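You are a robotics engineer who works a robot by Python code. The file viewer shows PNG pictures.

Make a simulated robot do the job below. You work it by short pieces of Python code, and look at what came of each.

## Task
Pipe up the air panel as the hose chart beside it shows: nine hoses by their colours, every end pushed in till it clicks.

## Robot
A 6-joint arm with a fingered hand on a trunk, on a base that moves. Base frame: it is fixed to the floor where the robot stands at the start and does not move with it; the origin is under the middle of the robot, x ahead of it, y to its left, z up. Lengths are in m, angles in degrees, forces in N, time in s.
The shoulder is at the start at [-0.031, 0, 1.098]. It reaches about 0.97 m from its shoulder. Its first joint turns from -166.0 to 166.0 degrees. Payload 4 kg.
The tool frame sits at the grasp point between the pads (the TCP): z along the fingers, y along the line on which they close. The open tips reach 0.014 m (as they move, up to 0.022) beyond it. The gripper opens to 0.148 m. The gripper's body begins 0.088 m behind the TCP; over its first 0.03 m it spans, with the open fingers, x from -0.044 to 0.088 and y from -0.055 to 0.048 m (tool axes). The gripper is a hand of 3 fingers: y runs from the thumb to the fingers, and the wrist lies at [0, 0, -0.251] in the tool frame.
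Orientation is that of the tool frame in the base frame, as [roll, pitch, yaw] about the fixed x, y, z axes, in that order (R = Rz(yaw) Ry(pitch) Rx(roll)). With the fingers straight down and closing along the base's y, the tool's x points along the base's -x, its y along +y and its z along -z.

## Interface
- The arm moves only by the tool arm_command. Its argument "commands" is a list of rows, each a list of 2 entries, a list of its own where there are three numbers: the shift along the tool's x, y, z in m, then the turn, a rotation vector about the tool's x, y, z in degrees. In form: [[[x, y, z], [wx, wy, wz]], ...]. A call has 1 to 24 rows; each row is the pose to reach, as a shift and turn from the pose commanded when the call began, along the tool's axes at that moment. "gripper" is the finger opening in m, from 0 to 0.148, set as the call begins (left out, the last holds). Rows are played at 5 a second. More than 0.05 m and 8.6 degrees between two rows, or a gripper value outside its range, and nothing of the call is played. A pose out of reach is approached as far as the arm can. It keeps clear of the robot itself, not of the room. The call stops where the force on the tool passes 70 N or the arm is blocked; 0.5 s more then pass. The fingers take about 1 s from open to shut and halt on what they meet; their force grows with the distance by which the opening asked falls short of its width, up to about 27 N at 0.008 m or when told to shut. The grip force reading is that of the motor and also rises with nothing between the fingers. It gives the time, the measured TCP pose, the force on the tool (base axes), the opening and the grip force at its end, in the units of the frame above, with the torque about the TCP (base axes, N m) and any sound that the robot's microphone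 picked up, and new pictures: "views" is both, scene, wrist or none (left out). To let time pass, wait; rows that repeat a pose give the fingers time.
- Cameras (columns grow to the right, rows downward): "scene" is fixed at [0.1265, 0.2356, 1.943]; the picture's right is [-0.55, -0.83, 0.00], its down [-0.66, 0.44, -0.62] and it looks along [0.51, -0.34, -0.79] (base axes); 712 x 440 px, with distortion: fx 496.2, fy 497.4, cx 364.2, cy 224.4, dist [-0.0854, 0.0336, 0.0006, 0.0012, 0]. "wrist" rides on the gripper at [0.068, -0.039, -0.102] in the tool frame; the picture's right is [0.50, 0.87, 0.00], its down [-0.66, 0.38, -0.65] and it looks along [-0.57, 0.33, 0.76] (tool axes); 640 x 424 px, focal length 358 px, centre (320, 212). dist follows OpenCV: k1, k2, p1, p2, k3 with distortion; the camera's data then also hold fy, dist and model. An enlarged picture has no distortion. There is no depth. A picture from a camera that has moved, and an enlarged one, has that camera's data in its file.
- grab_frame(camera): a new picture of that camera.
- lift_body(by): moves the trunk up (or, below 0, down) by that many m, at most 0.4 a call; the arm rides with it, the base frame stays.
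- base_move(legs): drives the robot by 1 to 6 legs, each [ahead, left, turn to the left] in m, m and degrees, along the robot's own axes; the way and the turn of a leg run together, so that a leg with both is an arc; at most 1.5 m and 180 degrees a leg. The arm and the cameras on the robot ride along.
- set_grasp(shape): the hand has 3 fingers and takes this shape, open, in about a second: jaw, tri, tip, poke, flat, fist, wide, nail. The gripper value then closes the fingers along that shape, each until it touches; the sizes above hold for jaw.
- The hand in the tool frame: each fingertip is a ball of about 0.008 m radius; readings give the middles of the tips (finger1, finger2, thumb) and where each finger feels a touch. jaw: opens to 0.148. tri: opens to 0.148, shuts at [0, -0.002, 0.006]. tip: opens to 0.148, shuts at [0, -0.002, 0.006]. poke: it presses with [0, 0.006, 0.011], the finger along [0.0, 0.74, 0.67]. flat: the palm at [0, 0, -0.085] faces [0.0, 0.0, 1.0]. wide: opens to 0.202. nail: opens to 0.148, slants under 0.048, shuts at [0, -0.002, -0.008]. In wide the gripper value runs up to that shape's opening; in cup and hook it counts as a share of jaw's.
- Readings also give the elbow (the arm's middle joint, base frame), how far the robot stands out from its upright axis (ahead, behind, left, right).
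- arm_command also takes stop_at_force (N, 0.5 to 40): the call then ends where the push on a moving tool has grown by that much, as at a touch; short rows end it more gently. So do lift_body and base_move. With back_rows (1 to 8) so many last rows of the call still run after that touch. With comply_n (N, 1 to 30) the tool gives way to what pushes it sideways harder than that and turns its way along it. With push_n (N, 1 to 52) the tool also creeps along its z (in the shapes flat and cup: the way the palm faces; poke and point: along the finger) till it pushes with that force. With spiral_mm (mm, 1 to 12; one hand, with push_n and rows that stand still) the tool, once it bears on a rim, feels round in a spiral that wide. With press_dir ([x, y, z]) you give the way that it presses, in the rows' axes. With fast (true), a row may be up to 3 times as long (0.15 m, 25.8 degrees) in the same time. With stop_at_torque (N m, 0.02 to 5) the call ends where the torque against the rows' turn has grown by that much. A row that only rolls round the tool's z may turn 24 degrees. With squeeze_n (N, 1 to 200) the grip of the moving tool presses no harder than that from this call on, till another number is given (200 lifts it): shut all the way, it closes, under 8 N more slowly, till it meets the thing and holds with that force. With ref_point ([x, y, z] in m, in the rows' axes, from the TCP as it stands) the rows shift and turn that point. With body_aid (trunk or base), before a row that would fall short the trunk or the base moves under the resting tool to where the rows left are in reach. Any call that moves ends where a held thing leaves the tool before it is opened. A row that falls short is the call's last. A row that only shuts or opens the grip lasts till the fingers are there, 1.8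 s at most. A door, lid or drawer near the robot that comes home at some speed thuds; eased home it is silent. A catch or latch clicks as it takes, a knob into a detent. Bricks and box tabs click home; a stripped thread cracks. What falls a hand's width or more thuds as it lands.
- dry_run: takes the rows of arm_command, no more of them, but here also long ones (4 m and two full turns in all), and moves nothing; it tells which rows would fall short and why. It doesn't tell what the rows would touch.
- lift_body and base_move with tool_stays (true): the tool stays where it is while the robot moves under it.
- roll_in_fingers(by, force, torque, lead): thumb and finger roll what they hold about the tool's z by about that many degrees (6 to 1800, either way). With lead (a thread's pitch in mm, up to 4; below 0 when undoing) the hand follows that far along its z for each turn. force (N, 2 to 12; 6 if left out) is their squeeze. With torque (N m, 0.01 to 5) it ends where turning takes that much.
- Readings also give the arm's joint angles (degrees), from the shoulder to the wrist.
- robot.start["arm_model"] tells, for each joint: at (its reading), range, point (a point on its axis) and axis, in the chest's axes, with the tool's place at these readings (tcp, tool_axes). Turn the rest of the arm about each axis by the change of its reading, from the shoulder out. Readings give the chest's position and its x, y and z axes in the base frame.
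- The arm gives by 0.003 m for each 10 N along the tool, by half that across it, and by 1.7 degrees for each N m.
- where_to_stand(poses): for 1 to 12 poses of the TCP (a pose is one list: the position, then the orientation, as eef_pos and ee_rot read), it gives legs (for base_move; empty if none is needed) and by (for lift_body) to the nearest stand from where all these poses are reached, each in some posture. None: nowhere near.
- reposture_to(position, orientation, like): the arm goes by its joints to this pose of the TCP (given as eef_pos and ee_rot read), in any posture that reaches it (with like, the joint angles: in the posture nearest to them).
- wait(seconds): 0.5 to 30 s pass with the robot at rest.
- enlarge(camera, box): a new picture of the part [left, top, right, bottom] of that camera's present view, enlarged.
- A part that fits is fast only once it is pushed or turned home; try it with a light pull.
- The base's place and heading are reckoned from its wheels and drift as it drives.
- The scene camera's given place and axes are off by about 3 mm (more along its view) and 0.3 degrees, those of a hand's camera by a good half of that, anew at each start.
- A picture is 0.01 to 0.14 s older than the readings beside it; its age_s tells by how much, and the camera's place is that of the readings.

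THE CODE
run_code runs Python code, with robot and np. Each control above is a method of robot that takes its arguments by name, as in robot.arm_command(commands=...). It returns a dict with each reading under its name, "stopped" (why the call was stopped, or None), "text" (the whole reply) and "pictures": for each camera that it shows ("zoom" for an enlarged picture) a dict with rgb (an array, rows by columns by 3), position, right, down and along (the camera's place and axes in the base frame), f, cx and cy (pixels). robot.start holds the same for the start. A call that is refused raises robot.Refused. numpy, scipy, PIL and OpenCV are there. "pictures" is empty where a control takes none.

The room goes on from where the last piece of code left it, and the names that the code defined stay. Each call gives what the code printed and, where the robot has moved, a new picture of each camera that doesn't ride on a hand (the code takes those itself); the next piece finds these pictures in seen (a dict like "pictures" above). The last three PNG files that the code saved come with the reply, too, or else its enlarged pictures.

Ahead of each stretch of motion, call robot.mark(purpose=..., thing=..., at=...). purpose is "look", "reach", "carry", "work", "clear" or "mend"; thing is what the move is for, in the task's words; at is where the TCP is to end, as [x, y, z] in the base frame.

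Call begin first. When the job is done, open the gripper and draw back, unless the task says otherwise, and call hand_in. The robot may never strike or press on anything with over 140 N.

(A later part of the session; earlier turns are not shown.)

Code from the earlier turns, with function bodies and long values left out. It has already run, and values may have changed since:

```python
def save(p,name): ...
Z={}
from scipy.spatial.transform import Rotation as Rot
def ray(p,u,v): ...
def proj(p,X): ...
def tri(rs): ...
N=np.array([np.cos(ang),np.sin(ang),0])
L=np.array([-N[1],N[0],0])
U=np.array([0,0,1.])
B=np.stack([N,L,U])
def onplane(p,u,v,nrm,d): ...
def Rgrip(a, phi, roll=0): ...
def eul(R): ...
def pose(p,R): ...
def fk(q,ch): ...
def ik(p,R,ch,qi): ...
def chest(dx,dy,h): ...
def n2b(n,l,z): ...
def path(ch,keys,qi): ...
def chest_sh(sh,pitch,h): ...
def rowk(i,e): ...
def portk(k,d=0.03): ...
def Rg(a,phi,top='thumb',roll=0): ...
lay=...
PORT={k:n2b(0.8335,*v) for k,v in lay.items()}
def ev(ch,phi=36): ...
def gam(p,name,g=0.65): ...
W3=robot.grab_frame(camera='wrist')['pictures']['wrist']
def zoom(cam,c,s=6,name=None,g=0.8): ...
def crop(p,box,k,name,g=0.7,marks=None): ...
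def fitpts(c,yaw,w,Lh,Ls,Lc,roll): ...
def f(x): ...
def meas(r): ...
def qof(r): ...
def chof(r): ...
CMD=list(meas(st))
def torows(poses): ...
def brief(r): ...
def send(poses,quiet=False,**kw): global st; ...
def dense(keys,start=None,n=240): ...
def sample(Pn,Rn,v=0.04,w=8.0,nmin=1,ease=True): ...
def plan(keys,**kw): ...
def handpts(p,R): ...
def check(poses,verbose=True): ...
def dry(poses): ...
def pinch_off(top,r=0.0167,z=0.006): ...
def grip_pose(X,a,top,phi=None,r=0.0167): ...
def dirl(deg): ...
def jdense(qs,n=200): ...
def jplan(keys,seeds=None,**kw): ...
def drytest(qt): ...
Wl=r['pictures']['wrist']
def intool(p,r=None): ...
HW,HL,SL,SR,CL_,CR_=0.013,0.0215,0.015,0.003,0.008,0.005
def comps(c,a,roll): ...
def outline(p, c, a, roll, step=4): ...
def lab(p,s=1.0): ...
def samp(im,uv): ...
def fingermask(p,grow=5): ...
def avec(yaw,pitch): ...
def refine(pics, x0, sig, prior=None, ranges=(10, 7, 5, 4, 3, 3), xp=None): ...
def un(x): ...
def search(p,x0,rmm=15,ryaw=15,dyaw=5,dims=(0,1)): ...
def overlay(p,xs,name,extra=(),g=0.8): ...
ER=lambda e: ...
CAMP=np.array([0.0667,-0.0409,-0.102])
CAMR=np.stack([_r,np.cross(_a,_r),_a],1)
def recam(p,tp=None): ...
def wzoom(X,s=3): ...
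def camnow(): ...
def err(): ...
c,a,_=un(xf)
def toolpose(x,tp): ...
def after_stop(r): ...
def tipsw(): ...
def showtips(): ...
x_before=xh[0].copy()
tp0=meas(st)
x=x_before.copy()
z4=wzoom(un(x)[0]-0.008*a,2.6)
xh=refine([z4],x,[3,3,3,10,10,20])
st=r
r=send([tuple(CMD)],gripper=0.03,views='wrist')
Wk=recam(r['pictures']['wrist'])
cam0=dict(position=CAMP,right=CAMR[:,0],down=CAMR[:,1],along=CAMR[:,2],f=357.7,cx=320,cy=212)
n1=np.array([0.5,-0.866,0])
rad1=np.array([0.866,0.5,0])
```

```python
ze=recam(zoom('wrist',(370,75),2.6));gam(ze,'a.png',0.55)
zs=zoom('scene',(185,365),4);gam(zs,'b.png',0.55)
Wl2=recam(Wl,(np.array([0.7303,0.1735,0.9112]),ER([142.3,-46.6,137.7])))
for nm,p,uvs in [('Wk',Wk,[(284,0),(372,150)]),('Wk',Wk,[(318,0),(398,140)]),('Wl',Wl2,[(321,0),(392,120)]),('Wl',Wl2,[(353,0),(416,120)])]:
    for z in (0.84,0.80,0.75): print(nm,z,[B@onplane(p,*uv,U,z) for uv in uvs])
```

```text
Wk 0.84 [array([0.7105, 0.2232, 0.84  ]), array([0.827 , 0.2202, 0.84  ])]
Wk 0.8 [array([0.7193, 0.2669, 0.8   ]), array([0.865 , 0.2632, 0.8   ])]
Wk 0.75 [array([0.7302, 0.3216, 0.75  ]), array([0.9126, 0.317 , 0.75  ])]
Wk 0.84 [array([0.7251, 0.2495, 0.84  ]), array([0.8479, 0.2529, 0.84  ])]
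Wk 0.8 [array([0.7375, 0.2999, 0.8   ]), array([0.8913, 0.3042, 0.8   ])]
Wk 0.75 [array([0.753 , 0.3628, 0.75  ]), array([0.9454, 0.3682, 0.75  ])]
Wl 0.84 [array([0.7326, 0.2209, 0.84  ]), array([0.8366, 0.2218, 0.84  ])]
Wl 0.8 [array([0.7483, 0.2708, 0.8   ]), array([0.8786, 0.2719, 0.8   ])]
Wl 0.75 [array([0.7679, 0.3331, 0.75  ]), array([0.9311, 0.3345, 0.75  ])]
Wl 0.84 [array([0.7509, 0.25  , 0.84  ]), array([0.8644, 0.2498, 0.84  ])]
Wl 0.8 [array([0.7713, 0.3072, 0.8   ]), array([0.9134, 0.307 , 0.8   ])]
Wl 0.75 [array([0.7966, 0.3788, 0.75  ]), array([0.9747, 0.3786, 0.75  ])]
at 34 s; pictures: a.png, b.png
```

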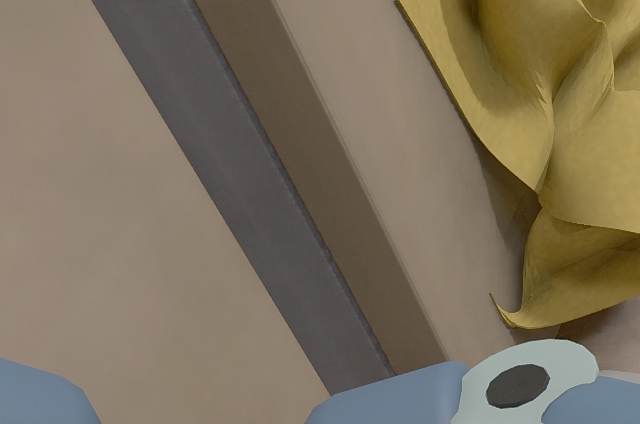

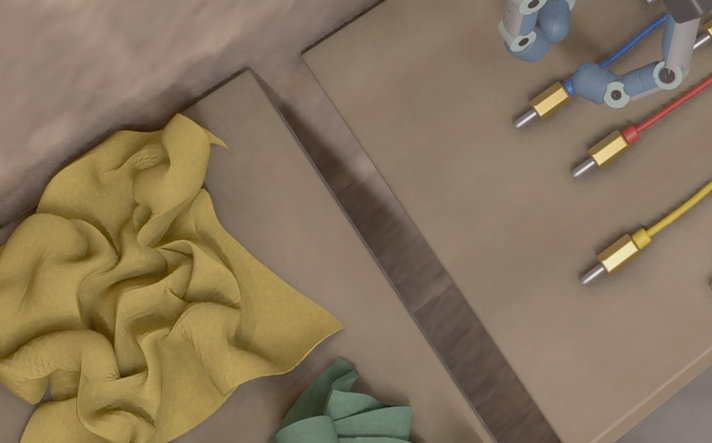

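```python
ZS=0.840;ZF=847.0
tpW3=(np.array([0.5971,-0.4904,1.159]),ER([-180,0.1,-179.5]))
W3c=recam(W3,tpW3);d1=recam(Z['d1'],tpW3);d2=recam(Z['d2'],tpW3)
RE={}
for nm,p,uv in [(8,d1,(455,222)),(7,d1,(62,205)),(5,d2,(332,38)),(3,d2,(285,158)),(1,d2,(207,302)),(0,d2,(52,358))]:
    X=B@onplane(p,*uv,U,ZF/1000)*1000
    sc,x=search(p,[*X,-90,0,30],4,10,2.5);x,sd,e=refine([p],x,[5,5,.01,10,.01,.01]);RE[nm]=x;print(nm,np.round(x,1),round(e,2))
print('edge',[B@onplane(W3c,*uv,U,ZS) for uv in [(333,41),(292,138),(251,235)]])
PHI=42
c,a,_=un(RE[5])
pg,Rs=grip_pose(c-0.026*a+0.003*U,-L,'thumb',r=0.0135)
look=(pg-0.05*Rs[:,2]+0.005*U,Rs)
ch=chof(st);qL,e=ik(*look,ch,[0,0,110,-60,70,-50]);print(qL,e)
ps=jplan([[-14,-14,112,0,52,-48],look],[None,qL]);Q=check(ps);dry(ps);print(np.array([B@p for p,R in ps])[::2])
```

```text
8 [ 593.5 -360.2  847.   -90.1   -0.    30. ] 0.06
7 [ 623.  -438.   847.   -90.4   -0.    30. ] 0.07
5 [ 695.6 -444.1  847.   -86.8   -0.    30. ] 0.06
3 [ 731.  -438.3  847.   -90.2   -0.    30. ] 0.06
1 [ 779.9 -436.6  847.   -89.9   -0.    30. ] 0.06
0 [ 812.2 -465.6  847.   -90.3   -0.    30. ] 0.05
edge [array([ 0.5613, -0.5349,  0.84  ]), array([ 0.6917, -0.5344,  0.84  ]), array([ 0.8872, -0.5338,  0.84  ])]
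[-22.9213  -2.1678 116.4399 -52.292   78.3773 -50.248 ] 1.3877787807814457e-15
rows 19 qend [-23.  -2. 116. -52.  78. -50.] margin [131.  70.  31.  98.  37. 122.] min|J6| 46 max step [3. 4. 1. 8. 4. 0.] err 0.0 body max n 0.8 min z 0.921
dry: every row is in reach
fingertips at the last pose, as now bent (base frame): [[0.716, -0.281, 0.895], [0.754, -0.277, 0.894], [0.738, -0.303, 0.92]]
[[ 0.754   0.0932  0.9186]
 [ 0.7673  0.0167  0.936 ]
 [ 0.7686 -0.0624  0.945 ]
 [ 0.7592 -0.1415  0.944 ]
 [ 0.744  -0.2121  0.9332]
 [ 0.729  -0.2665  0.9167]
 [ 0.7113 -0.3111  0.903 ]
 [ 0.697  -0.3468  0.8958]
 [ 0.6912 -0.3717  0.8951]
 [ 0.6941 -0.3811  0.8975]]
at 34 s; pictures: scene
```

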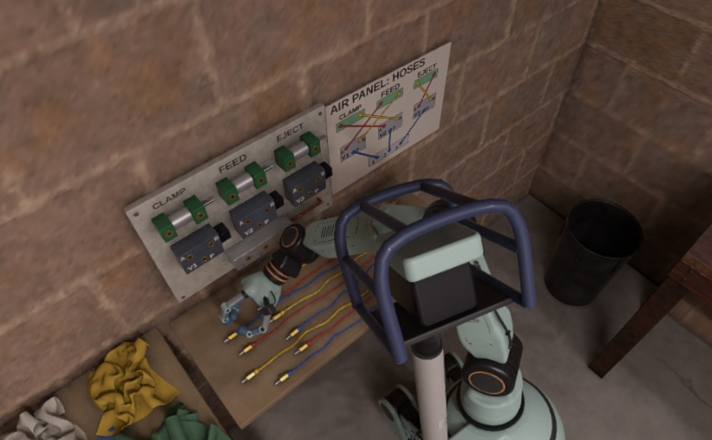

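```python
robot.mark(purpose='reach',thing='blue hose, first end',at=pg.tolist())
st=robot.set_grasp(shape='jaw')
r=send(ps,gripper=0.026,views='wrist');print(err())
Wv=recam(r['pictures']['wrist']);gam(Wv,'w.png',0.8)
z1=wzoom(c-0.008*a,3);sc,x=search(z1,RE[5],8,10,2.5);xf,sd,e=refine([z1],x,[5,5,.01,10,.01,20]);print(sc,xf,e);print(refine([z1],xf,[9,9,9,10,.01,20]))
overlay(z1,[xf],'a.png',tipsw())
```

```text
t 39.0 tcp nlz [ 0.694  -0.3817  0.8975] F nlz [ 0.5  0.2 -1.1] M [0.03, 0.02, -0.02] w 0.0252 gf 0.0 q [-23.  -2. 116. -52.  78. -51.]
    fingertips: [[0.0191, 0.0099, 0.0062], [-0.0176, 0.0111, 0.0062], [0.0006, -0.0213, 0.0059]]
    joints allow a turn about the tool's z of: [220.0, -120.0]
meas-cmd mm [-0.2 -0.6  0. ] deg [-0.    0.4   0.26]
5.32889 [ 693.6802 -444.434   846.9999  -86.7478   -0.0001   31.8037] 0.09413687770998344
(array([ 695.0797, -446.8716,  843.8968,  -86.6919,   -0.0002,   28.2232]), array([0.3884, 0.619 , 0.8604, 0.3164, 0.01  , 2.6674]), np.float64(0.05792755586800106))
at 39 s; pictures: scene, w.png, a.png
```

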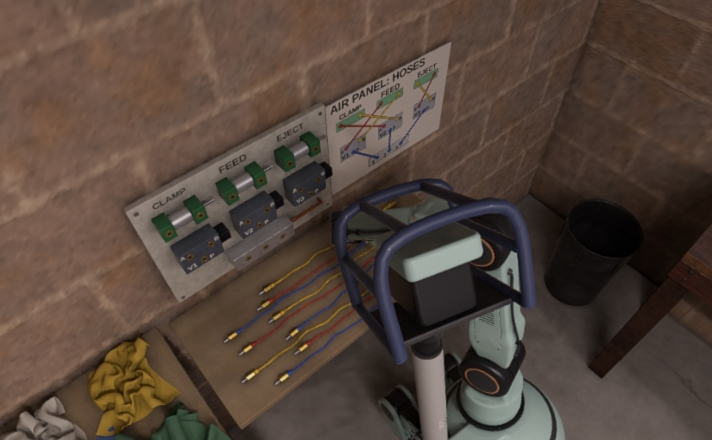

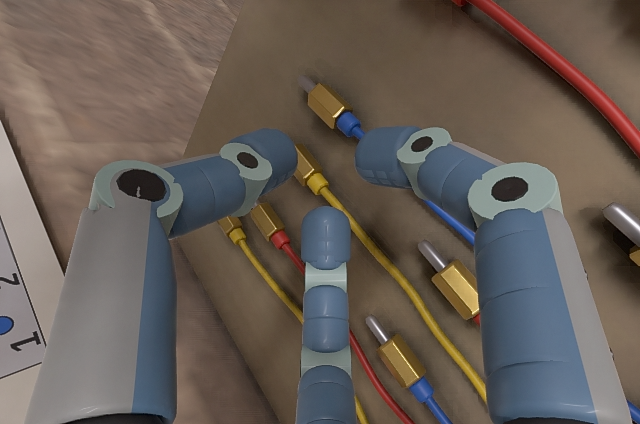

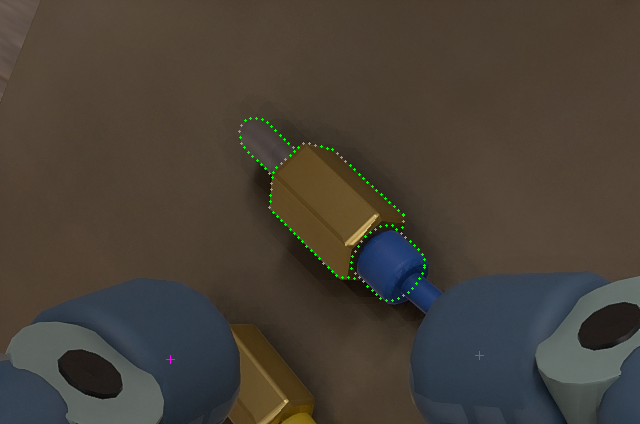

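```python
c,a,_=un(xf)
def pp(X,R,r=0.013): return (X-R@pinch_off('thumb',r),R)
X0=c-0.040*a;X0[2]=0.8503
X1=c-0.027*a;X1[2]=0.8503
X2=n2b(0.694,-0.527,0.8503)
ps=plan([pp(X0+0.012*U-0.008*a,Rs),pp(X0,Rs)],v=0.022)+[pp(X1,Rs)]
robot.mark(purpose='reach',thing='blue hose, first end',at=ps[-1][0].tolist())
r=send(ps,gripper=0.010);showtips();print(err())
z1=wzoom(c-0.008*a,2.6);overlay(z1,[xf],'a.png',tipsw())
robot.mark(purpose='carry',thing='blue hose, first end',at=pp(X2,Rs)[0].tolist())
r=send(plan([pp(X2,Rs)],v=0.018));showtips();print(err())
z2=wzoom(X2+0.01*a,2.2);gam(z2,'b.png')
```

```text
t 40.4 tcp nlz [ 0.694  -0.4192  0.8609] F nlz [0.6 0.4 0. ] M [0.0, -0.01, 0.02] w 0.0089 gf 0.1 q [-16.  -0. 120. -56.  70. -49.]
    fingertips: [[0.0103, 0.0066, 0.0064], [-0.0106, 0.0066, 0.0067], [-0.0004, -0.0125, 0.0059]]
    joints allow a turn about the tool's z of: [220.0, -120.0]
tips nlz mm [[683.7, -419.5, 851.8], [704.6, -419.7, 851.5], [694.5, -431.9, 866.2]]
meas-cmd mm [ 1.9 -1.8  1.8] deg [0.2  0.3  0.16]
t 42.5 tcp nlz [ 0.6944 -0.5275  0.858 ] F nlz [1.  0.8 0.8] M [0.03, -0.03, -0.01] w 0.0101 gf 0.1 q [  1.  -0. 120. -60.  57. -59.]
    fingertips: [[0.0112, 0.0068, 0.0065], [-0.0117, 0.0071, 0.0056], [-0.0004, -0.0129, 0.0055]]
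    touch: [[0.0048, 0.0075, 0.008], [-0.0063, 0.0067, 0.0097], -]
    joints allow a turn about the tool's z of: [230.0, -110.0]
tips nlz mm [[683.2, -527.8, 848.6], [706.1, -526.9, 848.9], [694.9, -540.3, 863.9]]
meas-cmd mm [ 0.4 -0.7 -1.1] deg [0.2  0.2  0.16]
at 42 s; pictures: scene, a.png, b.png
```

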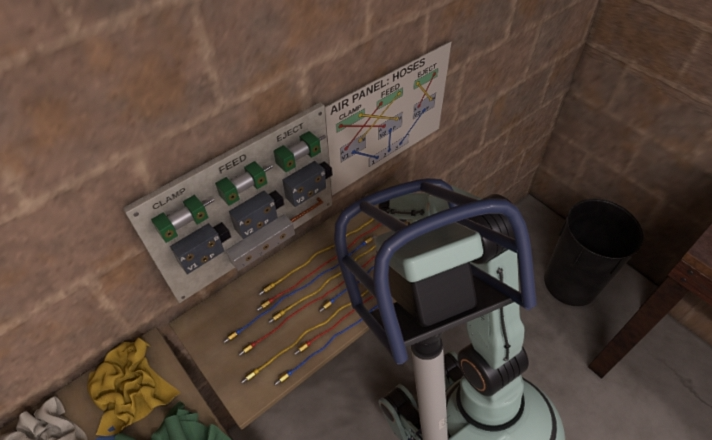

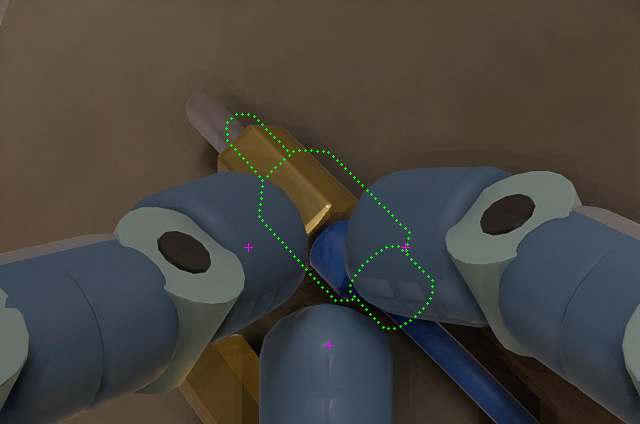

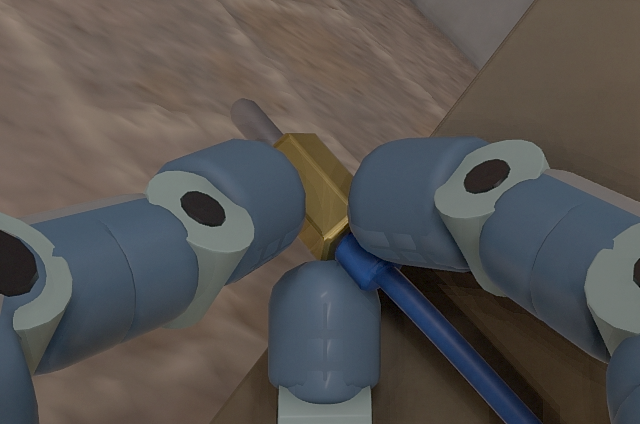

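```python
def touches(r=None):
    return (r or st).get('touch')
print(st.get('touch'))
best=[]
for pit in (0,-10,-20,-30):
    for z0 in (843,847):
        x0=[694,-549,z0+pit*0.3,-90,pit,30]
        sc,x=search(z2,x0,8,10,5);x,sd,e=refine([z2],x,[1.5,5,5,8,10,20],xp=[694.6,*x[1:]]);best.append((e,sc,x,sd))
for b in sorted(best,key=lambda b:b[0])[:5]: print(np.round(b[0],3),np.round(b[1],1),np.round(b[2],1),np.round(b[3],1))
xo=sorted(best,key=lambda b:b[0])[0][2]
z3=wzoom(X2+0.008*a,3.2)
overlay(z3,[xo],'a.png',tipsw()+[n2b(n_,-0.5344,0.84) for n_ in(0.67,0.68,0.72,0.73)])
print(np.round(B@onplane(z2,450,112,U,ZS),4),np.round(B@onplane(z2,240,385,U,ZS),4))
```

```text
[[0.0048, 0.0075, 0.008], [-0.0063, 0.0067, 0.0097], None]
0.074 4.3 [ 695.  -551.2  847.7  -89.6    1.1   15.3] [0.9 1.1 1.5 1.  1.6 4.2]
0.083 4.5 [ 697.3 -554.3  843.8  -88.9   -0.2   30.4] [0.6 0.7 1.  0.8 1.2 5.1]
0.125 4.3 [ 695.8 -551.3  848.   -93.7   -2.5   12.1] [1.2 1.3 2.  1.3 2.  5.2]
0.138 3.9 [ 696.5 -548.2  844.2  -80.8  -18.1   12.4] [1.2 1.3 2.  1.2 1.6 3.8]
0.149 4.4 [ 695.7 -551.4  849.1  -93.6   -7.7    6.8] [1.1 1.3 1.9 1.1 1.7 5.4]
[ 0.6693 -0.5337  0.84  ] [ 0.7455 -0.534   0.84  ]
at 42 s; pictures: a.png
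```

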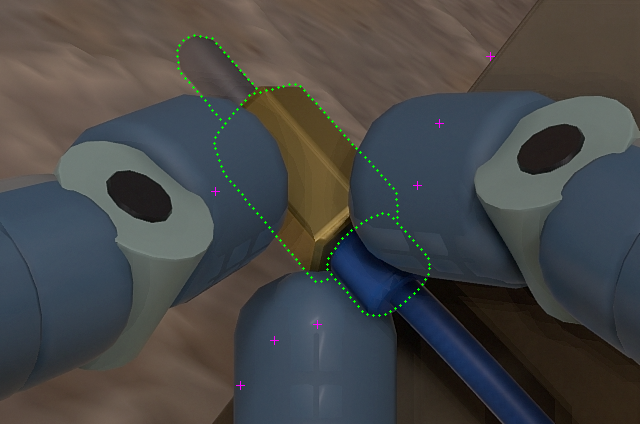

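```python
r=send(plan([(CMD[0]-0.017*L,CMD[1])],v=0.006,ease=False));showtips();print(err())
def fitfree(p,x0,pits=(0,-10,-20,-30,-45),dzs=(-3,1),sig=(1.5,5,5,8,10,20),rmm=8,show=4):
    best=[]
    for pit in pits:
        for dz in dzs:
            x=np.array(x0,float);x[4]=pit;x[2]+=dz+HL*1000*np.sin(np.radians(pit))
            sc,x=search(p,x,rmm,10,5,dims=(1,2));x,sd,e=refine([p],x,sig,xp=[x0[0],*x[1:]]);best.append((e/sc**2,sc,x,sd))
    best.sort(key=lambda b:b[0])
    for b in best[:show]: print(np.round(b[0]*b[1]**2,3),np.round(b[1],1),np.round(b[2],1),np.round(b[3],1))
    return best[0][2]
z2=wzoom(n2b(0.695,-0.556,0.843),2.4)
xo=fitfree(z2,[695,-568,847,-90,0,20])
overlay(z2,[xo],'a.png',tipsw())
```

```text
t 43.4 tcp nlz [ 0.6945 -0.5445  0.8577] F nlz [-0.2  0.  -0.1] M [0.02, 0.0, 0.03] w 0.0093 gf 0.0 q [  4.  -0. 120. -61.  55. -60.]
    fingertips: [[0.0112, 0.0068, 0.0065], [-0.0106, 0.0073, 0.0066], [-0.0004, -0.0129, 0.0055]]
    joints allow a turn about the tool's z of: [230.0, -110.0]
tips nlz mm [[683.3, -544.8, 848.4], [705.1, -544.4, 847.8], [695.0, -557.2, 863.6]]
meas-cmd mm [ 0.5 -0.6 -1.4] deg [0.2  0.3  0.16]
0.044 4.2 [ 694.3 -564.6  834.4  -87.9  -16.    25.8] [0.6 0.7 1.1 0.8 1.1 2.8]
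0.047 4.3 [ 694.4 -564.6  834.4  -87.9  -16.    25.9] [0.6 0.7 1.1 0.8 1.1 2.7]
0.044 4.0 [ 694.4 -564.7  834.3  -88.1  -15.7   26. ] [0.6 0.7 1.1 0.9 1.1 2.8]
0.046 3.8 [ 694.4 -563.6  832.2  -91.9  -46.2   14.4] [1.1 1.3 2.2 4.7 1.7 5.1]
at 43 s; pictures: scene, a.png
```

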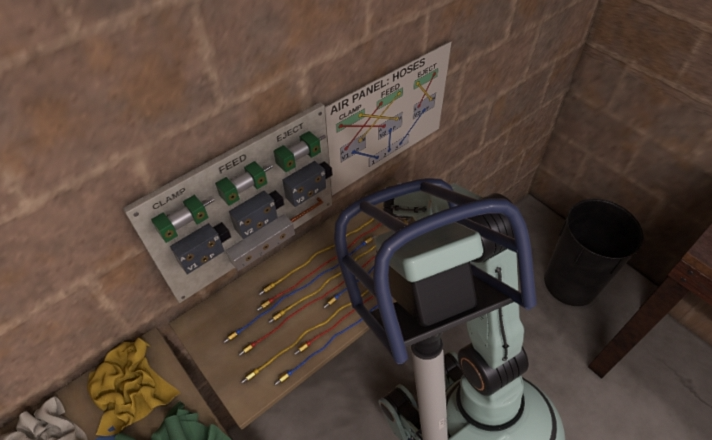

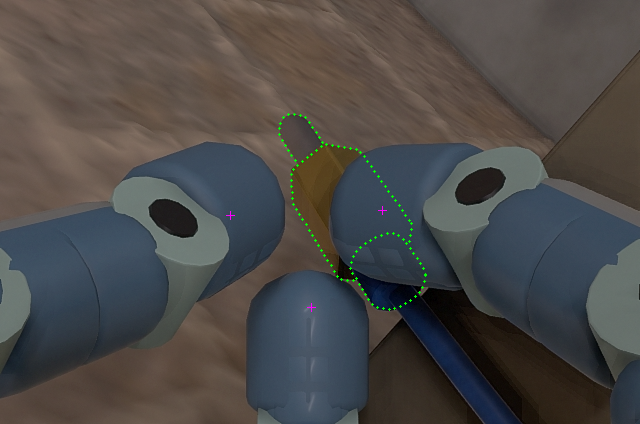

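```python
LE=-0.5344
R55=Rg(-L,55);R62=Rg(-L,62)
off=meas(st)[0]-CMD[0]
def ed(x,z,R,n=0.6944): 
    p,R=pp(n2b(n,LE-x/1000,ZS+z/1000),R,0.0133);return (p-off,R)
R48=Rg(-L,48)
ps=[ed(6,9,R48),ed(3,8.5,R55),ed(3.5,6.5,R55),ed(7,3.8,R55),ed(11,1,R55),ed(15,-2,R55),ed(19,-5,Rg(-L,58)),ed(23,-8,Rg(-L,61)),ed(26,-10.5,Rg(-L,64))]
check(ps)
robot.mark(purpose='carry',thing='blue hose, first end',at=ps[-1][0].tolist())
r=send(ps);showtips();print(err())
z2=wzoom(n2b(0.695,-0.57,0.826),2.4)
xo=fitfree(z2,[694.5,-579,831,-90,0,25],pits=(-20,-30,-40,-50))
overlay(z2,[xo],'a.png',tipsw())
gam(robot.grab_frame(camera='wrist')['pictures']['wrist'],'w.png',0.7)
```

```text
rows 9 qend [ 18.   1. 112. -27.  46. -96.] margin [146.  82.  27. 103.  60.  76.] min|J6| 46 max step [ 4.  2.  2. 11.  3. 11.] err 0.0 body max n 0.749 min z 0.893
t 45.6 tcp nlz [ 0.6944 -0.5644  0.8387] F nlz [-0.7 -2.8  2.9] M [0.08, -0.02, -0.05] w 0.0085 gf 0.0 q [ 19.   1. 112. -26.  46. -98.]
    fingertips: [[0.0118, 0.0065, 0.0071], [-0.0107, 0.0059, 0.0053], [-0.0004, -0.0129, 0.0055]]
    touch: [[0.0286, 0.0248, -0.0149], [-0.0285, 0.0254, -0.0137], -]
    joints allow a turn about the tool's z of: [270.0, -70.0]
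tips nlz mm [[682.6, -561.7, 829.5], [705.0, -561.3, 831.4], [694.9, -578.4, 839.3]]
meas-cmd mm [ 0.5 -1.3 -0.6] deg [0.5  0.   0.36]
0.026 3.3 [ 694.6 -576.9  825.   -81.   -40.1   28. ] [ 1.2  1.1  2.6  3.2  3.6 17.2]
0.04 3.4 [ 694.8 -572.3  809.4  -89.8  -45.6   23.2] [0.7 0.3 1.5 1.5 1.4 2.8]
0.039 3.3 [ 695.5 -576.8  826.7  -78.3  -26.2   26.3] [ 1.   0.5  2.2  1.4  2.5 19.1]
0.044 3.4 [ 694.7 -572.6  814.   -99.3  -53.2   22.3] [1.  0.4 2.1 1.5 1.3 4.9]
at 46 s; pictures: scene, a.png, w.png
```

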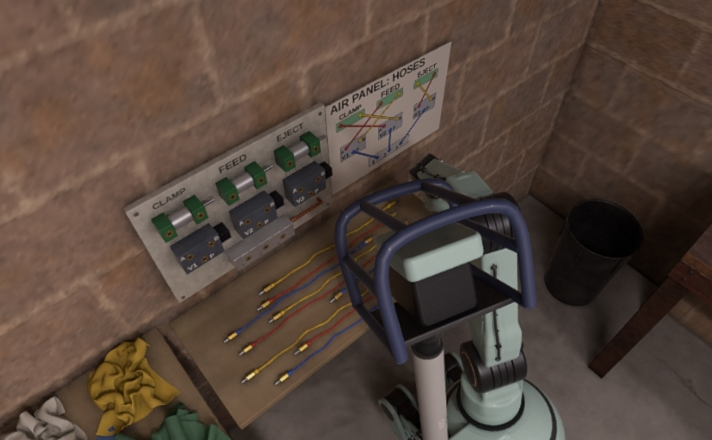

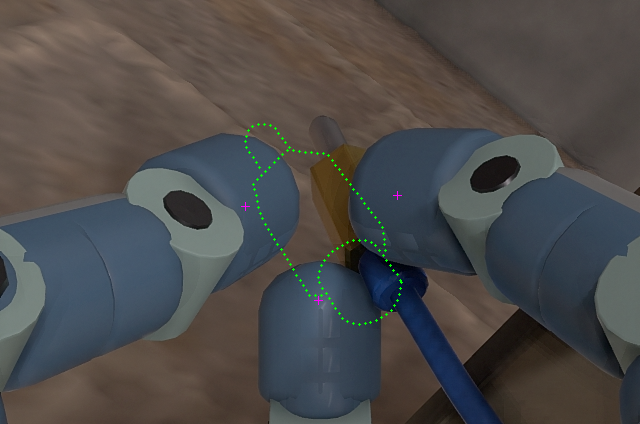

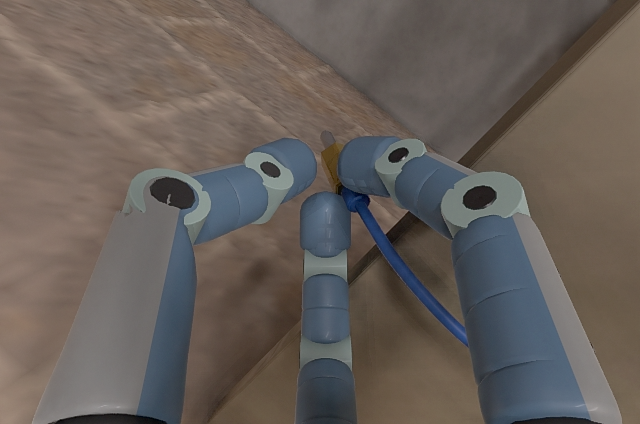

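```python
def from2(p,tip,col,nrm,d,roll=25):
    T=onplane(p,*tip,nrm,d);C=onplane(p,*col,nrm,d);a=(T-C);ln=np.linalg.norm(a);a/=ln
    c=T-SL*a;ab=B@a
    return np.r_[B@c*1000,np.degrees(np.arctan2(ab[1],ab[0])),np.degrees(np.arcsin(ab[2])),roll],ln
for nn in (0.691,0.6945,0.698):
    x,ln=from2(z2,(321,123),(403,292),N,nn);print(np.round(x,1),ln)
x,ln=from2(z2,(321,123),(403,292),N,0.6945)
xo,sd,e=refine([z2],x,[2,5,5,5,10,20]);print(xo,sd,e)
overlay(z2,[xo],'a.png',tipsw())
c,a,_=un(xo);print('collar rear',B@(c-0.0295*a),'s16',B@(c-0.016*a))
```

```text
[ 691.  -570.4  818.   -90.   -44.9   25. ] 0.041096188440287944
[ 694.5 -571.7  810.2  -90.   -44.9   25. ] 0.04336579191311903
[ 698.  -572.9  802.4  -90.   -44.9   25. ] 0.04563539538595025
[ 694.6893 -572.2976  809.5623  -89.6228  -45.8894   23.2542] [0.7347 0.2981 1.5066 1.4339 1.3731 2.8863] 0.03369156219330528
collar rear [ 0.6946 -0.5518  0.8307] s16 [ 0.6946 -0.5612  0.8211]
at 46 s; pictures: a.png
```

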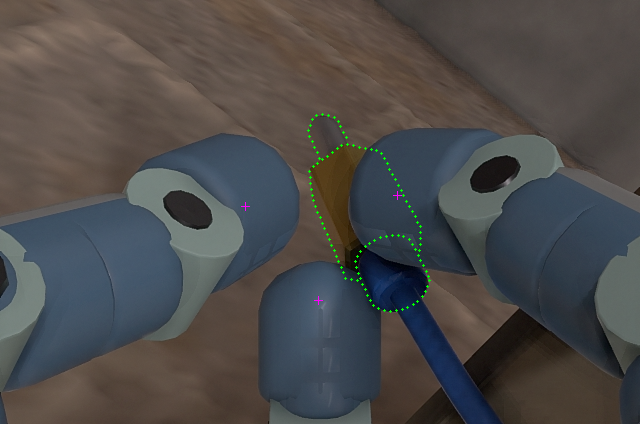

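```python
c,a,_=un(xo);w=np.cross(np.cross(a,U),a);w/=np.linalg.norm(w)
Xp=c-0.019*a-0.0035*w
R85=Rg(-L,85);pg,_=pp(Xp,R85,0.0145)
off=np.array(B.T@[0.0005,-0.0007,-0.001])
pm,Rm=pp(Xp+0.005*w-0.002*a+0.002*U,Rg(-L,77),0.0145)
ps=plan([(pm-off,Rm),(pg-off,R85)],v=0.008,w=6);check(ps)
robot.mark(purpose='reach',thing='blue hose, first end',at=pg.tolist())
r=send(ps,gripper=0.021);showtips();print(err())
z2=wzoom(c-0.008*a,2.4);x1,sd,e=refine([z2],xo,[2,3,3,5,10,20]);print(x1,sd,e)
overlay(z2,[x1],'a.png',tipsw())
def relpose(x):
    c,a,_=un(x);T=tipsw();w=np.cross(np.cross(a,U),a);w/=np.linalg.norm(w);s=np.cross(w,a)
    print('tips (s,side,up) mm',[np.round(np.array([-(t-c)@a,(t-c)@s,(t-c)@w])*1000,1).tolist() for t in T])
relpose(x1)
```

```text
rows 5 qend [  29.    6.  103.    3.   56. -127.] margin [135.  85.  35. 138.  59.  45.] min|J6| 46 max step [3. 2. 2. 9. 3. 9.] err 0.0 body max n 0.749 min z 0.901
t 47.2 tcp nlz [ 0.6957 -0.5647  0.8291] F nlz [ 0.6 -4.   4. ] M [0.12, -0.02, -0.05] w 0.0201 gf 0.1 q [  30.    6.  103.    4.   56. -128.]
    fingertips: [[0.0184, 0.0101, 0.0068], [-0.0192, 0.0105, 0.0072], [-0.0004, -0.0195, 0.0058]]
    touch: [[0.0341, 0.0277, -0.0139], [-0.0337, 0.0285, -0.013], -]
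    joints allow a turn about the tool's z of: [300.0, -40.0]
tips nlz mm [[677.4, -555.2, 821.3], [715.0, -554.9, 821.2], [696.2, -584.6, 825.0]]
meas-cmd mm [ 1.7 -2.1  0.7] deg [ 0.1  -0.4  -0.04]
[ 693.9356 -573.1203  807.4988  -92.4254  -44.1714   38.1495] [0.5561 0.3446 1.0103 1.3835 1.4784 6.6237] 0.046059534893915524
tips (s,side,up) mm [[22.0, -17.3, -2.1], [23.2, 20.3, -3.5], [4.0, 2.7, 20.5]]
at 47 s; pictures: scene, a.png
```

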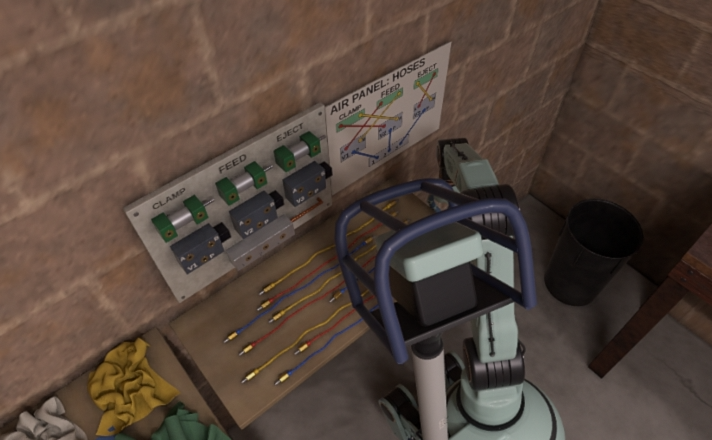

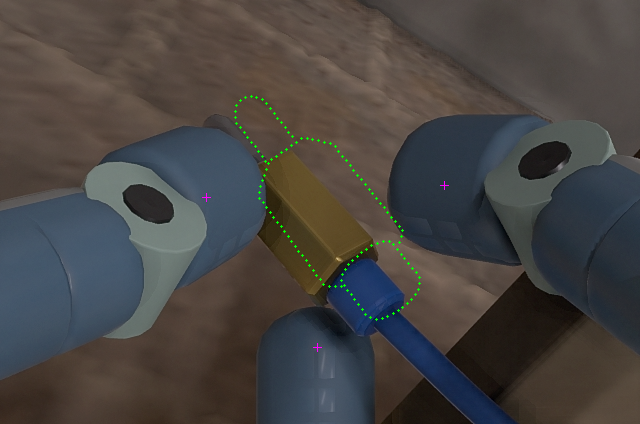

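```python
for nn in (0.692,0.696,0.70):
    x,ln=from2(z2,(216,124),(388,315),N,nn);x1,sd,e=refine([z2],x,[4,5,5,5,10,20]);print(np.round(x,1),ln,np.round(x1,1),np.round(sd,1),e);relpose(x1)
overlay(z2,[x1],'a.png',tipsw())
```

```text
[ 692.  -575.7  820.7  -90.   -38.6   25. ] 0.041063544406147116 [ 696.5 -576.6  812.5  -91.4  -37.2    6.3] [0.4 0.3 0.8 0.8 1.1 1.9] 0.11694995266098551
tips (s,side,up) mm [[22.0, -19.7, -5.7], [22.9, 17.9, -6.6], [1.2, -0.2, 14.8]]
[ 696.  -575.2  813.   -90.   -38.6   25. ] 0.04364180416155082 [ 696.9 -576.4  811.8  -91.3  -37.4    6.1] [0.4 0.3 0.8 0.8 1.1 1.8] 0.08447463838891049
tips (s,side,up) mm [[22.2, -20.0, -5.0], [23.1, 17.6, -5.9], [1.4, -0.6, 15.5]]
[ 700.  -574.6  805.3  -90.   -38.6   25. ] 0.046220063916954525 [ 697.7 -576.   810.4  -91.7  -37.     4.4] [0.5 0.3 0.9 0.8 1.1 1.4] 0.09324290986532992
tips (s,side,up) mm [[22.7, -20.9, -3.4], [23.8, 16.7, -4.4], [1.9, -1.2, 16.9]]
at 47 s; pictures: a.png
```

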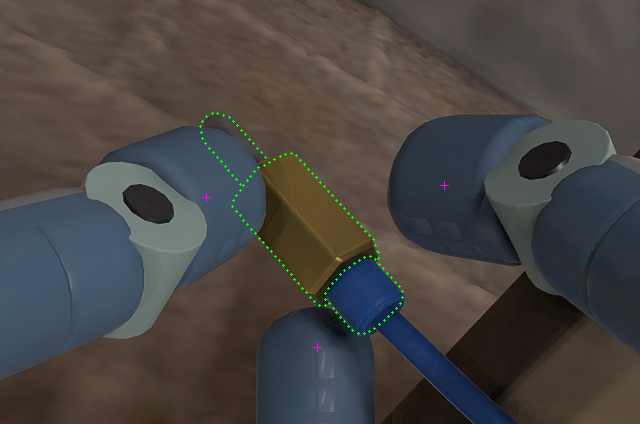

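```python
r=send([tuple(CMD)]*4,gripper=0.004,squeeze_n=10);showtips();print(err())
z3=wzoom(c-0.008*a,2.6);gam(z3,'a.png')
```

```text
t 48.6 tcp nlz [ 0.6942 -0.5628  0.8281] F nlz [-0.7 -0.6 -0.3] M [-0.02, 0.01, 0.0] w 0.0105 gf 9.6 q [  30.    6.  103.    3.   56. -127.]
    mean force: [0.3, -0.86, 0.43]
    fingertips: [[0.0103, 0.0055, 0.005], [-0.01, 0.0044, 0.0045], [-0.0002, -0.0088, 0.0042]]
    touch: [[0.0057, 0.0047, 0.0061], [-0.0048, 0.0039, 0.0062], [-0.0003, -0.0042, 0.007]]
    joints allow a turn about the tool's z of: [300.0, -40.0]
tips nlz mm [[683.9, -557.8, 822.6], [704.2, -558.8, 823.3], [694.4, -571.9, 824.7]]
meas-cmd mm [ 0.1 -0.2 -0.3] deg [ 0.   -0.1   0.06]
at 49 s; pictures: scene, a.png
```

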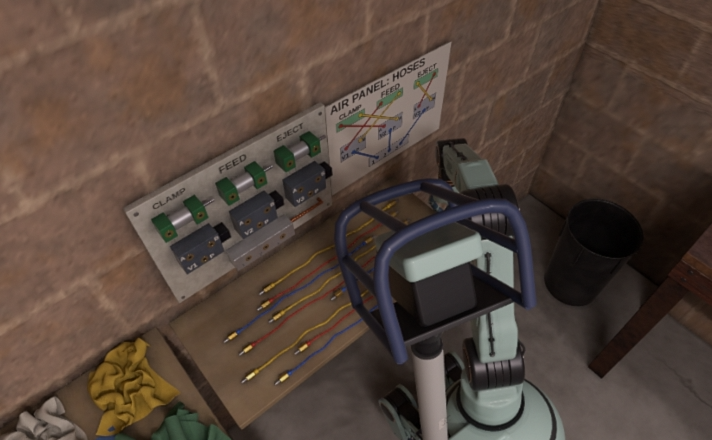

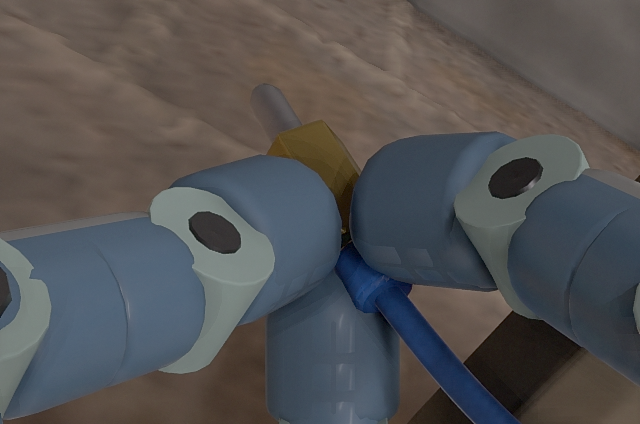

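```python
def rel(x,tp=None):
    c,a,_=un(x);t,R=tp or meas(st);ct,at=R.T@(c-t),R.T@a
    return 'front %s tip %s axis %s off %.1f'%(np.round(ct*1000,1),np.round((ct+SL*at)*1000,1),np.round(at,3),np.degrees(np.arccos(at[2])))
def holdprior(tp,cen=(0.0,0.0,0.005),sg=(0.7,1.5)):
    t,R=tp
    def f(x):
        c,a,_=un(x);ct,at=R.T@(c-t),R.T@a;p=ct+at*(cen[2]-ct[2])/at[2]
        return np.array([(p[0]-cen[0])*1000/sg[0],(p[1]-cen[1])*1000/sg[1]])
    return f
t,R=meas(st)
x,ln=from2(z3,(262,93),(393,295),R[:,0],t@R[:,0]);print(x,ln)
xh,sd,e=refine([z3],x,[4,5,5,10,10,20],prior=holdprior(meas(st),(0.0003,0.002,0.005)));print(np.round(xh,1),np.round(sd,1),e,rel(xh))
overlay(z3,[xh],'a.png',tipsw())
def carryx(x,tp0,tp1):
    c,a,ro=un(x);M=tp1[1]@tp0[1].T;c2=tp1[0]+M@(c-tp0[0]);a2=M@a;ab=B@a2
    def fr(a):
        s=np.cross(U,a)
        if np.linalg.norm(s)<0.2: s=np.cross(N,a)
        s/=np.linalg.norm(s);return s,np.cross(a,s)
    s,w=fr(a);v=M@(np.cos(ro)*s+np.sin(ro)*w);s,w=fr(a2)
    return np.r_[B@c2*1000,np.degrees(np.arctan2(ab[1],ab[0])),np.degrees(np.arcsin(ab[2])),np.degrees(np.arctan2(v@w,v@s))%60]
tp0=meas(st)
robot.mark(purpose='carry',thing='blue hose, first end',at=(PORT['1P']-0.03*N).tolist())
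r=send(plan([(CMD[0]+0.03*U-0.002*L,CMD[1]),(CMD[0]+0.075*U,Rg(-L,80))],v=0.02));showtips()
x=carryx(xh,tp0,meas(st));z4=wzoom(un(x)[0]-0.008*un(x)[1],2.6)
xh2,sd,e=refine([z4],x,[4,5,5,10,10,20],prior=holdprior(meas(st),(0.0003,0.002,0.005)));print(np.round(xh2,1),np.round(sd,1),e,rel(xh2))
overlay(z4,[xh2],'b.png',tipsw())
```

```text
[ 694.2244 -571.6097  802.4906  -89.7968  -54.1877   25.    ] 0.04527476195742047
[ 693.3 -572.5  804.9  -90.1  -55.3    4. ] [0.4 0.2 1.  1.5 0.9 3.5] 0.06637953798785019 front [ 0.9 -7.6 23.9] tip [  1.  -15.1  37. ] axis [ 0.003 -0.496  0.868] off 29.7
t 50.0 tcp nlz [ 0.6937 -0.562   0.9048] F nlz [-0.5  0.9 -0.2] M [0.0, -0.02, -0.03] w 0.0096 gf 10.3 q [  28.    1.   98.   -2.   64. -123.]
    fingertips: [[0.0103, 0.0055, 0.005], [-0.01, 0.0044, 0.0045], [-0.0002, -0.0088, 0.0042]]
    touch: [[0.0049, 0.0044, 0.0058], [-0.0038, 0.0052, 0.0061], [0.0009, -0.0037, 0.0075]]
    joints allow a turn about the tool's z of: [290.0, -50.0]
tips nlz mm [[683.3, -557.5, 899.0], [703.6, -558.4, 899.6], [693.9, -571.4, 902.2]]
[ 692.3 -573.5  882.5  -92.2  -50.8   -5.5] [0.4 0.2 1.  1.6 1.1 2.8] 0.037404759569545386 front [ 1.4 -7.5 24. ] tip [  1.8 -14.9  37. ] axis [ 0.025 -0.49   0.871] off 29.4
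at 50 s; pictures: scene, a.png, b.png
```

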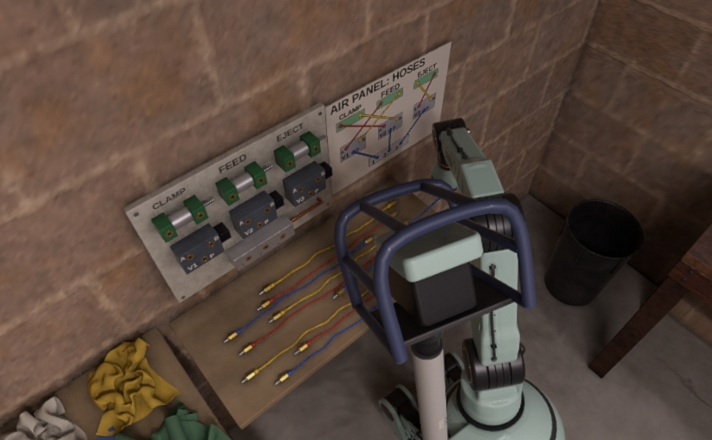

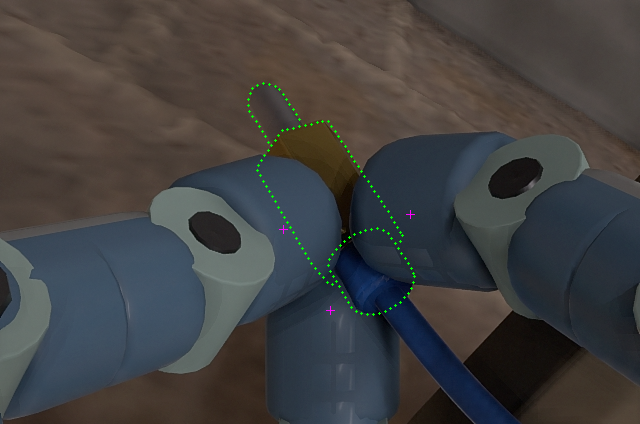

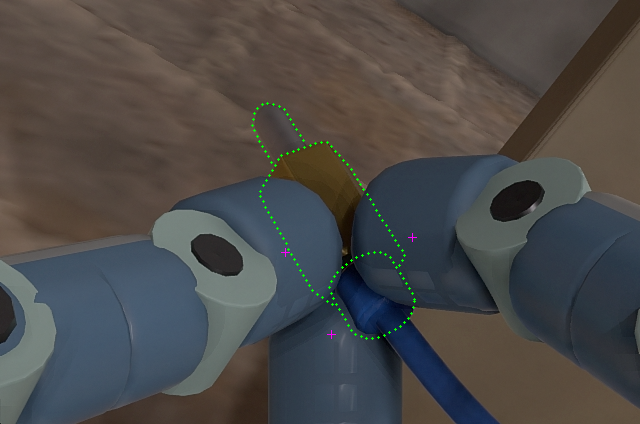

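```python
def hold(x):
    global HC,HA,HX,HTP
    c,a,_=un(x);t,R=meas(st);HC,HA=R.T@(c-t),R.T@a;HX=np.array(x);HTP=(t,R)
hold(xh2)
def align(a_t,a_w,Rref):
    v=np.cross(Rref@a_t,a_w);s=np.linalg.norm(v)
    return Rot.from_rotvec(v/max(s,1e-9)*np.arctan2(s,(Rref@a_t)@a_w)).as_matrix()@Rref
def port_pose(P,gap,roll=0,top='thumb'):
    R=align(HA,N,Rg(N,30,top,roll))
    return (P-gap*N-R@(HC+SL*HA),R)
PORT={k:n2b(0.836,v[0]-0.008,v[1]-0.003) for k,v in lay.items()}
pre=port_pose(PORT['1P'],0.03)
k1=(n2b(0.71,-0.47,1.12),Rg(dirl(-80),55));k2=(n2b(0.735,-0.28,1.21),Rg(dirl(-50),42));k3=(n2b(0.755,-0.05,1.15),Rg(dirl(-15),34))
ps=plan([k1,k2,k3,pre],v=0.04);Q=check(ps);dry(ps);print(np.round(Q[::3]))
```

```text
rows 23 qend [-72.   4.  97. -78.  63. -88.] margin [92. 70. 49. 86. 17. 49.] min|J6| 63 max step [9. 3. 2. 5. 4. 4.] err 0.0 body max n 0.752 min z 0.998
dry: would fall short: row 18, 19, 20, 21, 22, 23 (row 18: the arm would meet the robot's body; short by 0.027 m and 4.0 degrees; the last pose is in reach with the trunk moved by 0.05 m; with body_aid the robot looks for a place from which the rows are in reach)
fingertips at the last pose, as now bent (base frame): [[0.754, 0.167, 1.057], [0.751, 0.187, 1.057], [0.758, 0.178, 1.07]]
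[[  28.    1.   98.   -2.   64. -123.]
 [  20.   -6.   92.  -14.   72. -114.]
 [   4.  -12.   85.  -30.   83. -107.]
 [ -21.  -14.   80.  -46.   93. -104.]
 [ -46.  -13.   78.  -59.   98. -103.]
 [ -62.  -11.   84.  -64.   93. -101.]
 [ -69.   -7.   90.  -68.   82.  -98.]
 [ -72.   -0.   94.  -73.   69.  -93.]]
at 50 s; pictures: scene
```

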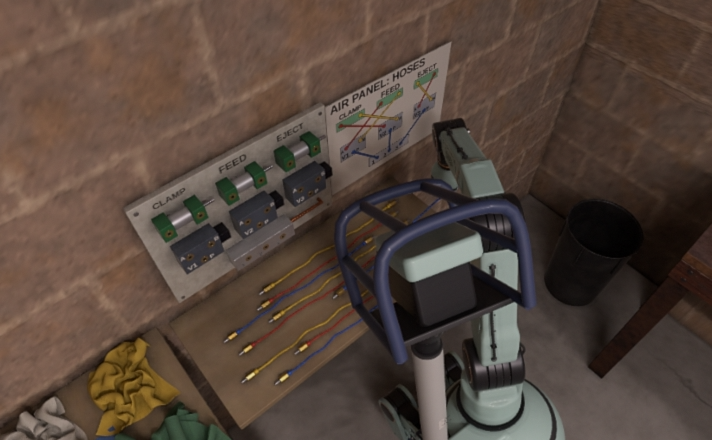

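```python
def reach_ok(pose,seed=(-45,-10,100,-60,60,-100)):
    ch=chof(st);qt,e=ik(*pose,ch,seed);q1=qof(st);qa=np.array([-20,-5,95,qt[3],qt[4],qt[5]])
    qs=[q1+(qa-q1)*s for s in np.linspace(0,1,7)[1:]]+[qa+(qt-qa)*s for s in np.linspace(0,1,7)[1:]]
    t=robot.dry_run(commands=torows([fk(q,ch)[:2] for q in qs]))['text'].split('\n')[0]
    return np.round(qt),round(e,3),('OK' if t.startswith('every') else t[17:110])
for k in ['1P','1A','CL','CR','FL','M1','3B','ER']:
    for roll in (0,30,60):
        print(k,roll,*reach_ok(port_pose(PORT[k],0.03,roll)))
```

```text
1P 0 [-72.   4.  97. -78.  63. -88.] 0.0  row 12 (row 12: the arm would meet the robot's body; short by 0.004 m and 0.0 degrees; the l
1P 30 [-67.  -4. 108. -88.  44. -54.] 0.0 OK
1P 60 [ -61.   -8.  120. -122.   35.    3.] 0.0 OK
1A 0 [-75.   7.  88. -75.  67. -93.] 0.0  row 12 (row 12: the arm would meet the robot's body; short by 0.046 m and 5.0 degrees; the l
1A 30 [-70.  -1. 101. -83.  48. -60.] 0.0 OK
1A 60 [ -65.   -6.  113. -113.   36.   -7.] 0.0 OK
CL 0 [ -78.   11.   67.  -70.   75. -109.] 0.0  row 12 (row 12: the arm would meet the robot's body; short by 0.081 m and 8.0 degrees; the l
CL 30 [-74.   1.  83. -71.  55. -78.] 0.0  row 12 (row 12: the arm would meet the robot's body; short by 0.026 m and 3.0 degrees; the l
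CL 60 [-70.  -6.  98. -90.  38. -33.] 0.0 OK
CR 0 [ -75.    1.   80.  -70.   71. -108.] 0.0  row 12 (row 12: the arm would meet the robot's body; short by 0.038 m and 4.0 degrees; the l
CR 30 [-70.  -9.  93. -70.  51. -80.] 0.0 OK
CR 60 [-64. -15. 106. -89.  31. -36.] 0.0 OK
FL 0 [ -70.  -10.   90.  -68.   67. -110.] 0.0 OK
FL 30 [-62. -18. 100. -65.  45. -86.] 0.0 OK
FL 60 [-53. -24. 112. -81.  21. -43.] 0.0 OK
M1 0 [-62.  -5. 120. -90.  52. -72.] 0.0 OK
M1 30 [ -54.  -11.  129. -112.   35.  -29.] 0.0 OK
M1 60 [ -46.  -11.  138. -158.   37.   37.] 0.0 OK
3B 0 [ -27.  -33.  121.  -48.   26. -131.] 0.0 OK
3B 30 [  -6.  -34.  125.   54.   19. -208.] 0.0  row 4, 5, 6, 7, 8, 9, 10, 11, 12 (row 4: joint 6 at its end (1 is at the shoulder); short by
3B 60 [  9. -31. 131. -81. -42. -48.] 0.0  row 4, 5, 6, 7, 8, 9, 10, 11, 12 (row 4: joint 6 at its end (1 is at the shoulder); short by
ER 0 [ -31.  -32.  105.  -36.   40. -146.] 0.0 OK
ER 30 [  -6.  -34.  109.   31.   31. -183.] 0.0  row 6, 7, 8, 9, 10, 11, 12 (row 6: joint 6 at its end (1 is at the shoulder); short by 0.065
ER 60 [  11.  -34.  117.   81.   44. -203.] 0.0  row 4, 5, 6, 7, 8, 9, 10, 11, 12 (row 4: joint 6 at its end (1 is at the shoulder); short by
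at 50 s; pictures: scene
```

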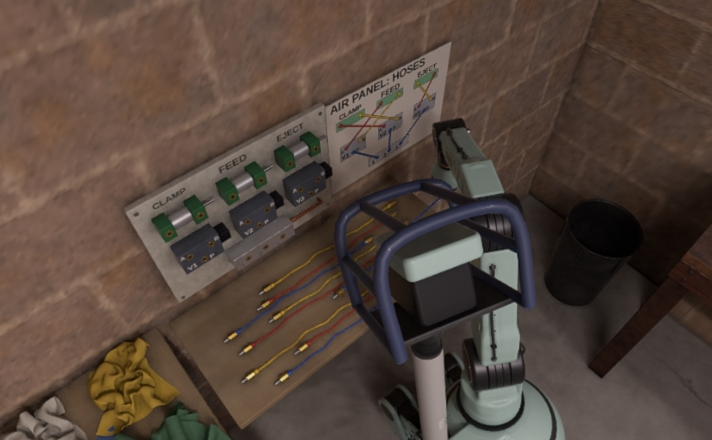

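```python
pre=port_pose(PORT['1P'],0.03,25)
k1=(n2b(0.71,-0.47,1.12),Rg(dirl(-72),55));k2=(n2b(0.735,-0.28,1.21),Rg(dirl(-32),42,'thumb',8));k3=(n2b(0.755,-0.05,1.15),Rg(dirl(-2),33,'thumb',22))
ps=plan([k1,k2,k3,pre],v=0.04);Q=check(ps)
t=robot.dry_run(commands=torows(ps[:24]))['text'];print(t)
if t.startswith('every'):
    robot.mark(purpose='carry',thing='blue hose, first end to V1 P',at=port_pose(PORT['1P'],-0.014,25)[0].tolist())
    r=send(ps,views='wrist');print(err())
    Wp=recam(r['pictures']['wrist']);overlay(Wp,[],'w.png',list(PORT.values()))
    zs=zoom('scene',(270,290),2.6,'b.png')
```

```text
rows 23 qend [-68.  -3. 106. -85.  47. -60.] margin [96. 59. 40. 79. 34. 49.] min|J6| 47 max step [9. 5. 3. 6. 6. 8.] err 0.0 body max n 0.75 min z 0.998
every row is in reach
fingertips at the last pose, as now bent (base frame): [[0.754, 0.169, 1.054], [0.751, 0.186, 1.062], [0.759, 0.173, 1.069]]
t 55.1 tcp nlz [0.7681 0.0799 1.0644] F nlz [-0.6 -0.6  0.4] M [-0.02, 0.02, 0.02] w 0.0073 gf 9.8 q [-68.  -3. 106. -85.  47. -61.]
    fingertips: [[0.009, 0.0019, 0.0048], [-0.0097, 0.0027, 0.0047], [0.0009, -0.0041, 0.0026]]
    touch: [[0.0062, 0.0037, 0.0079], [-0.0041, 0.0031, 0.0069], [-0.0002, -0.0057, 0.0106]]
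    joints allow a turn about the tool's z of: [230.0, -110.0]
meas-cmd mm [ 1.7 -0.6  0.4] deg [0.01 0.08 0.04]
at 55 s; pictures: scene, w.png, b.png
```

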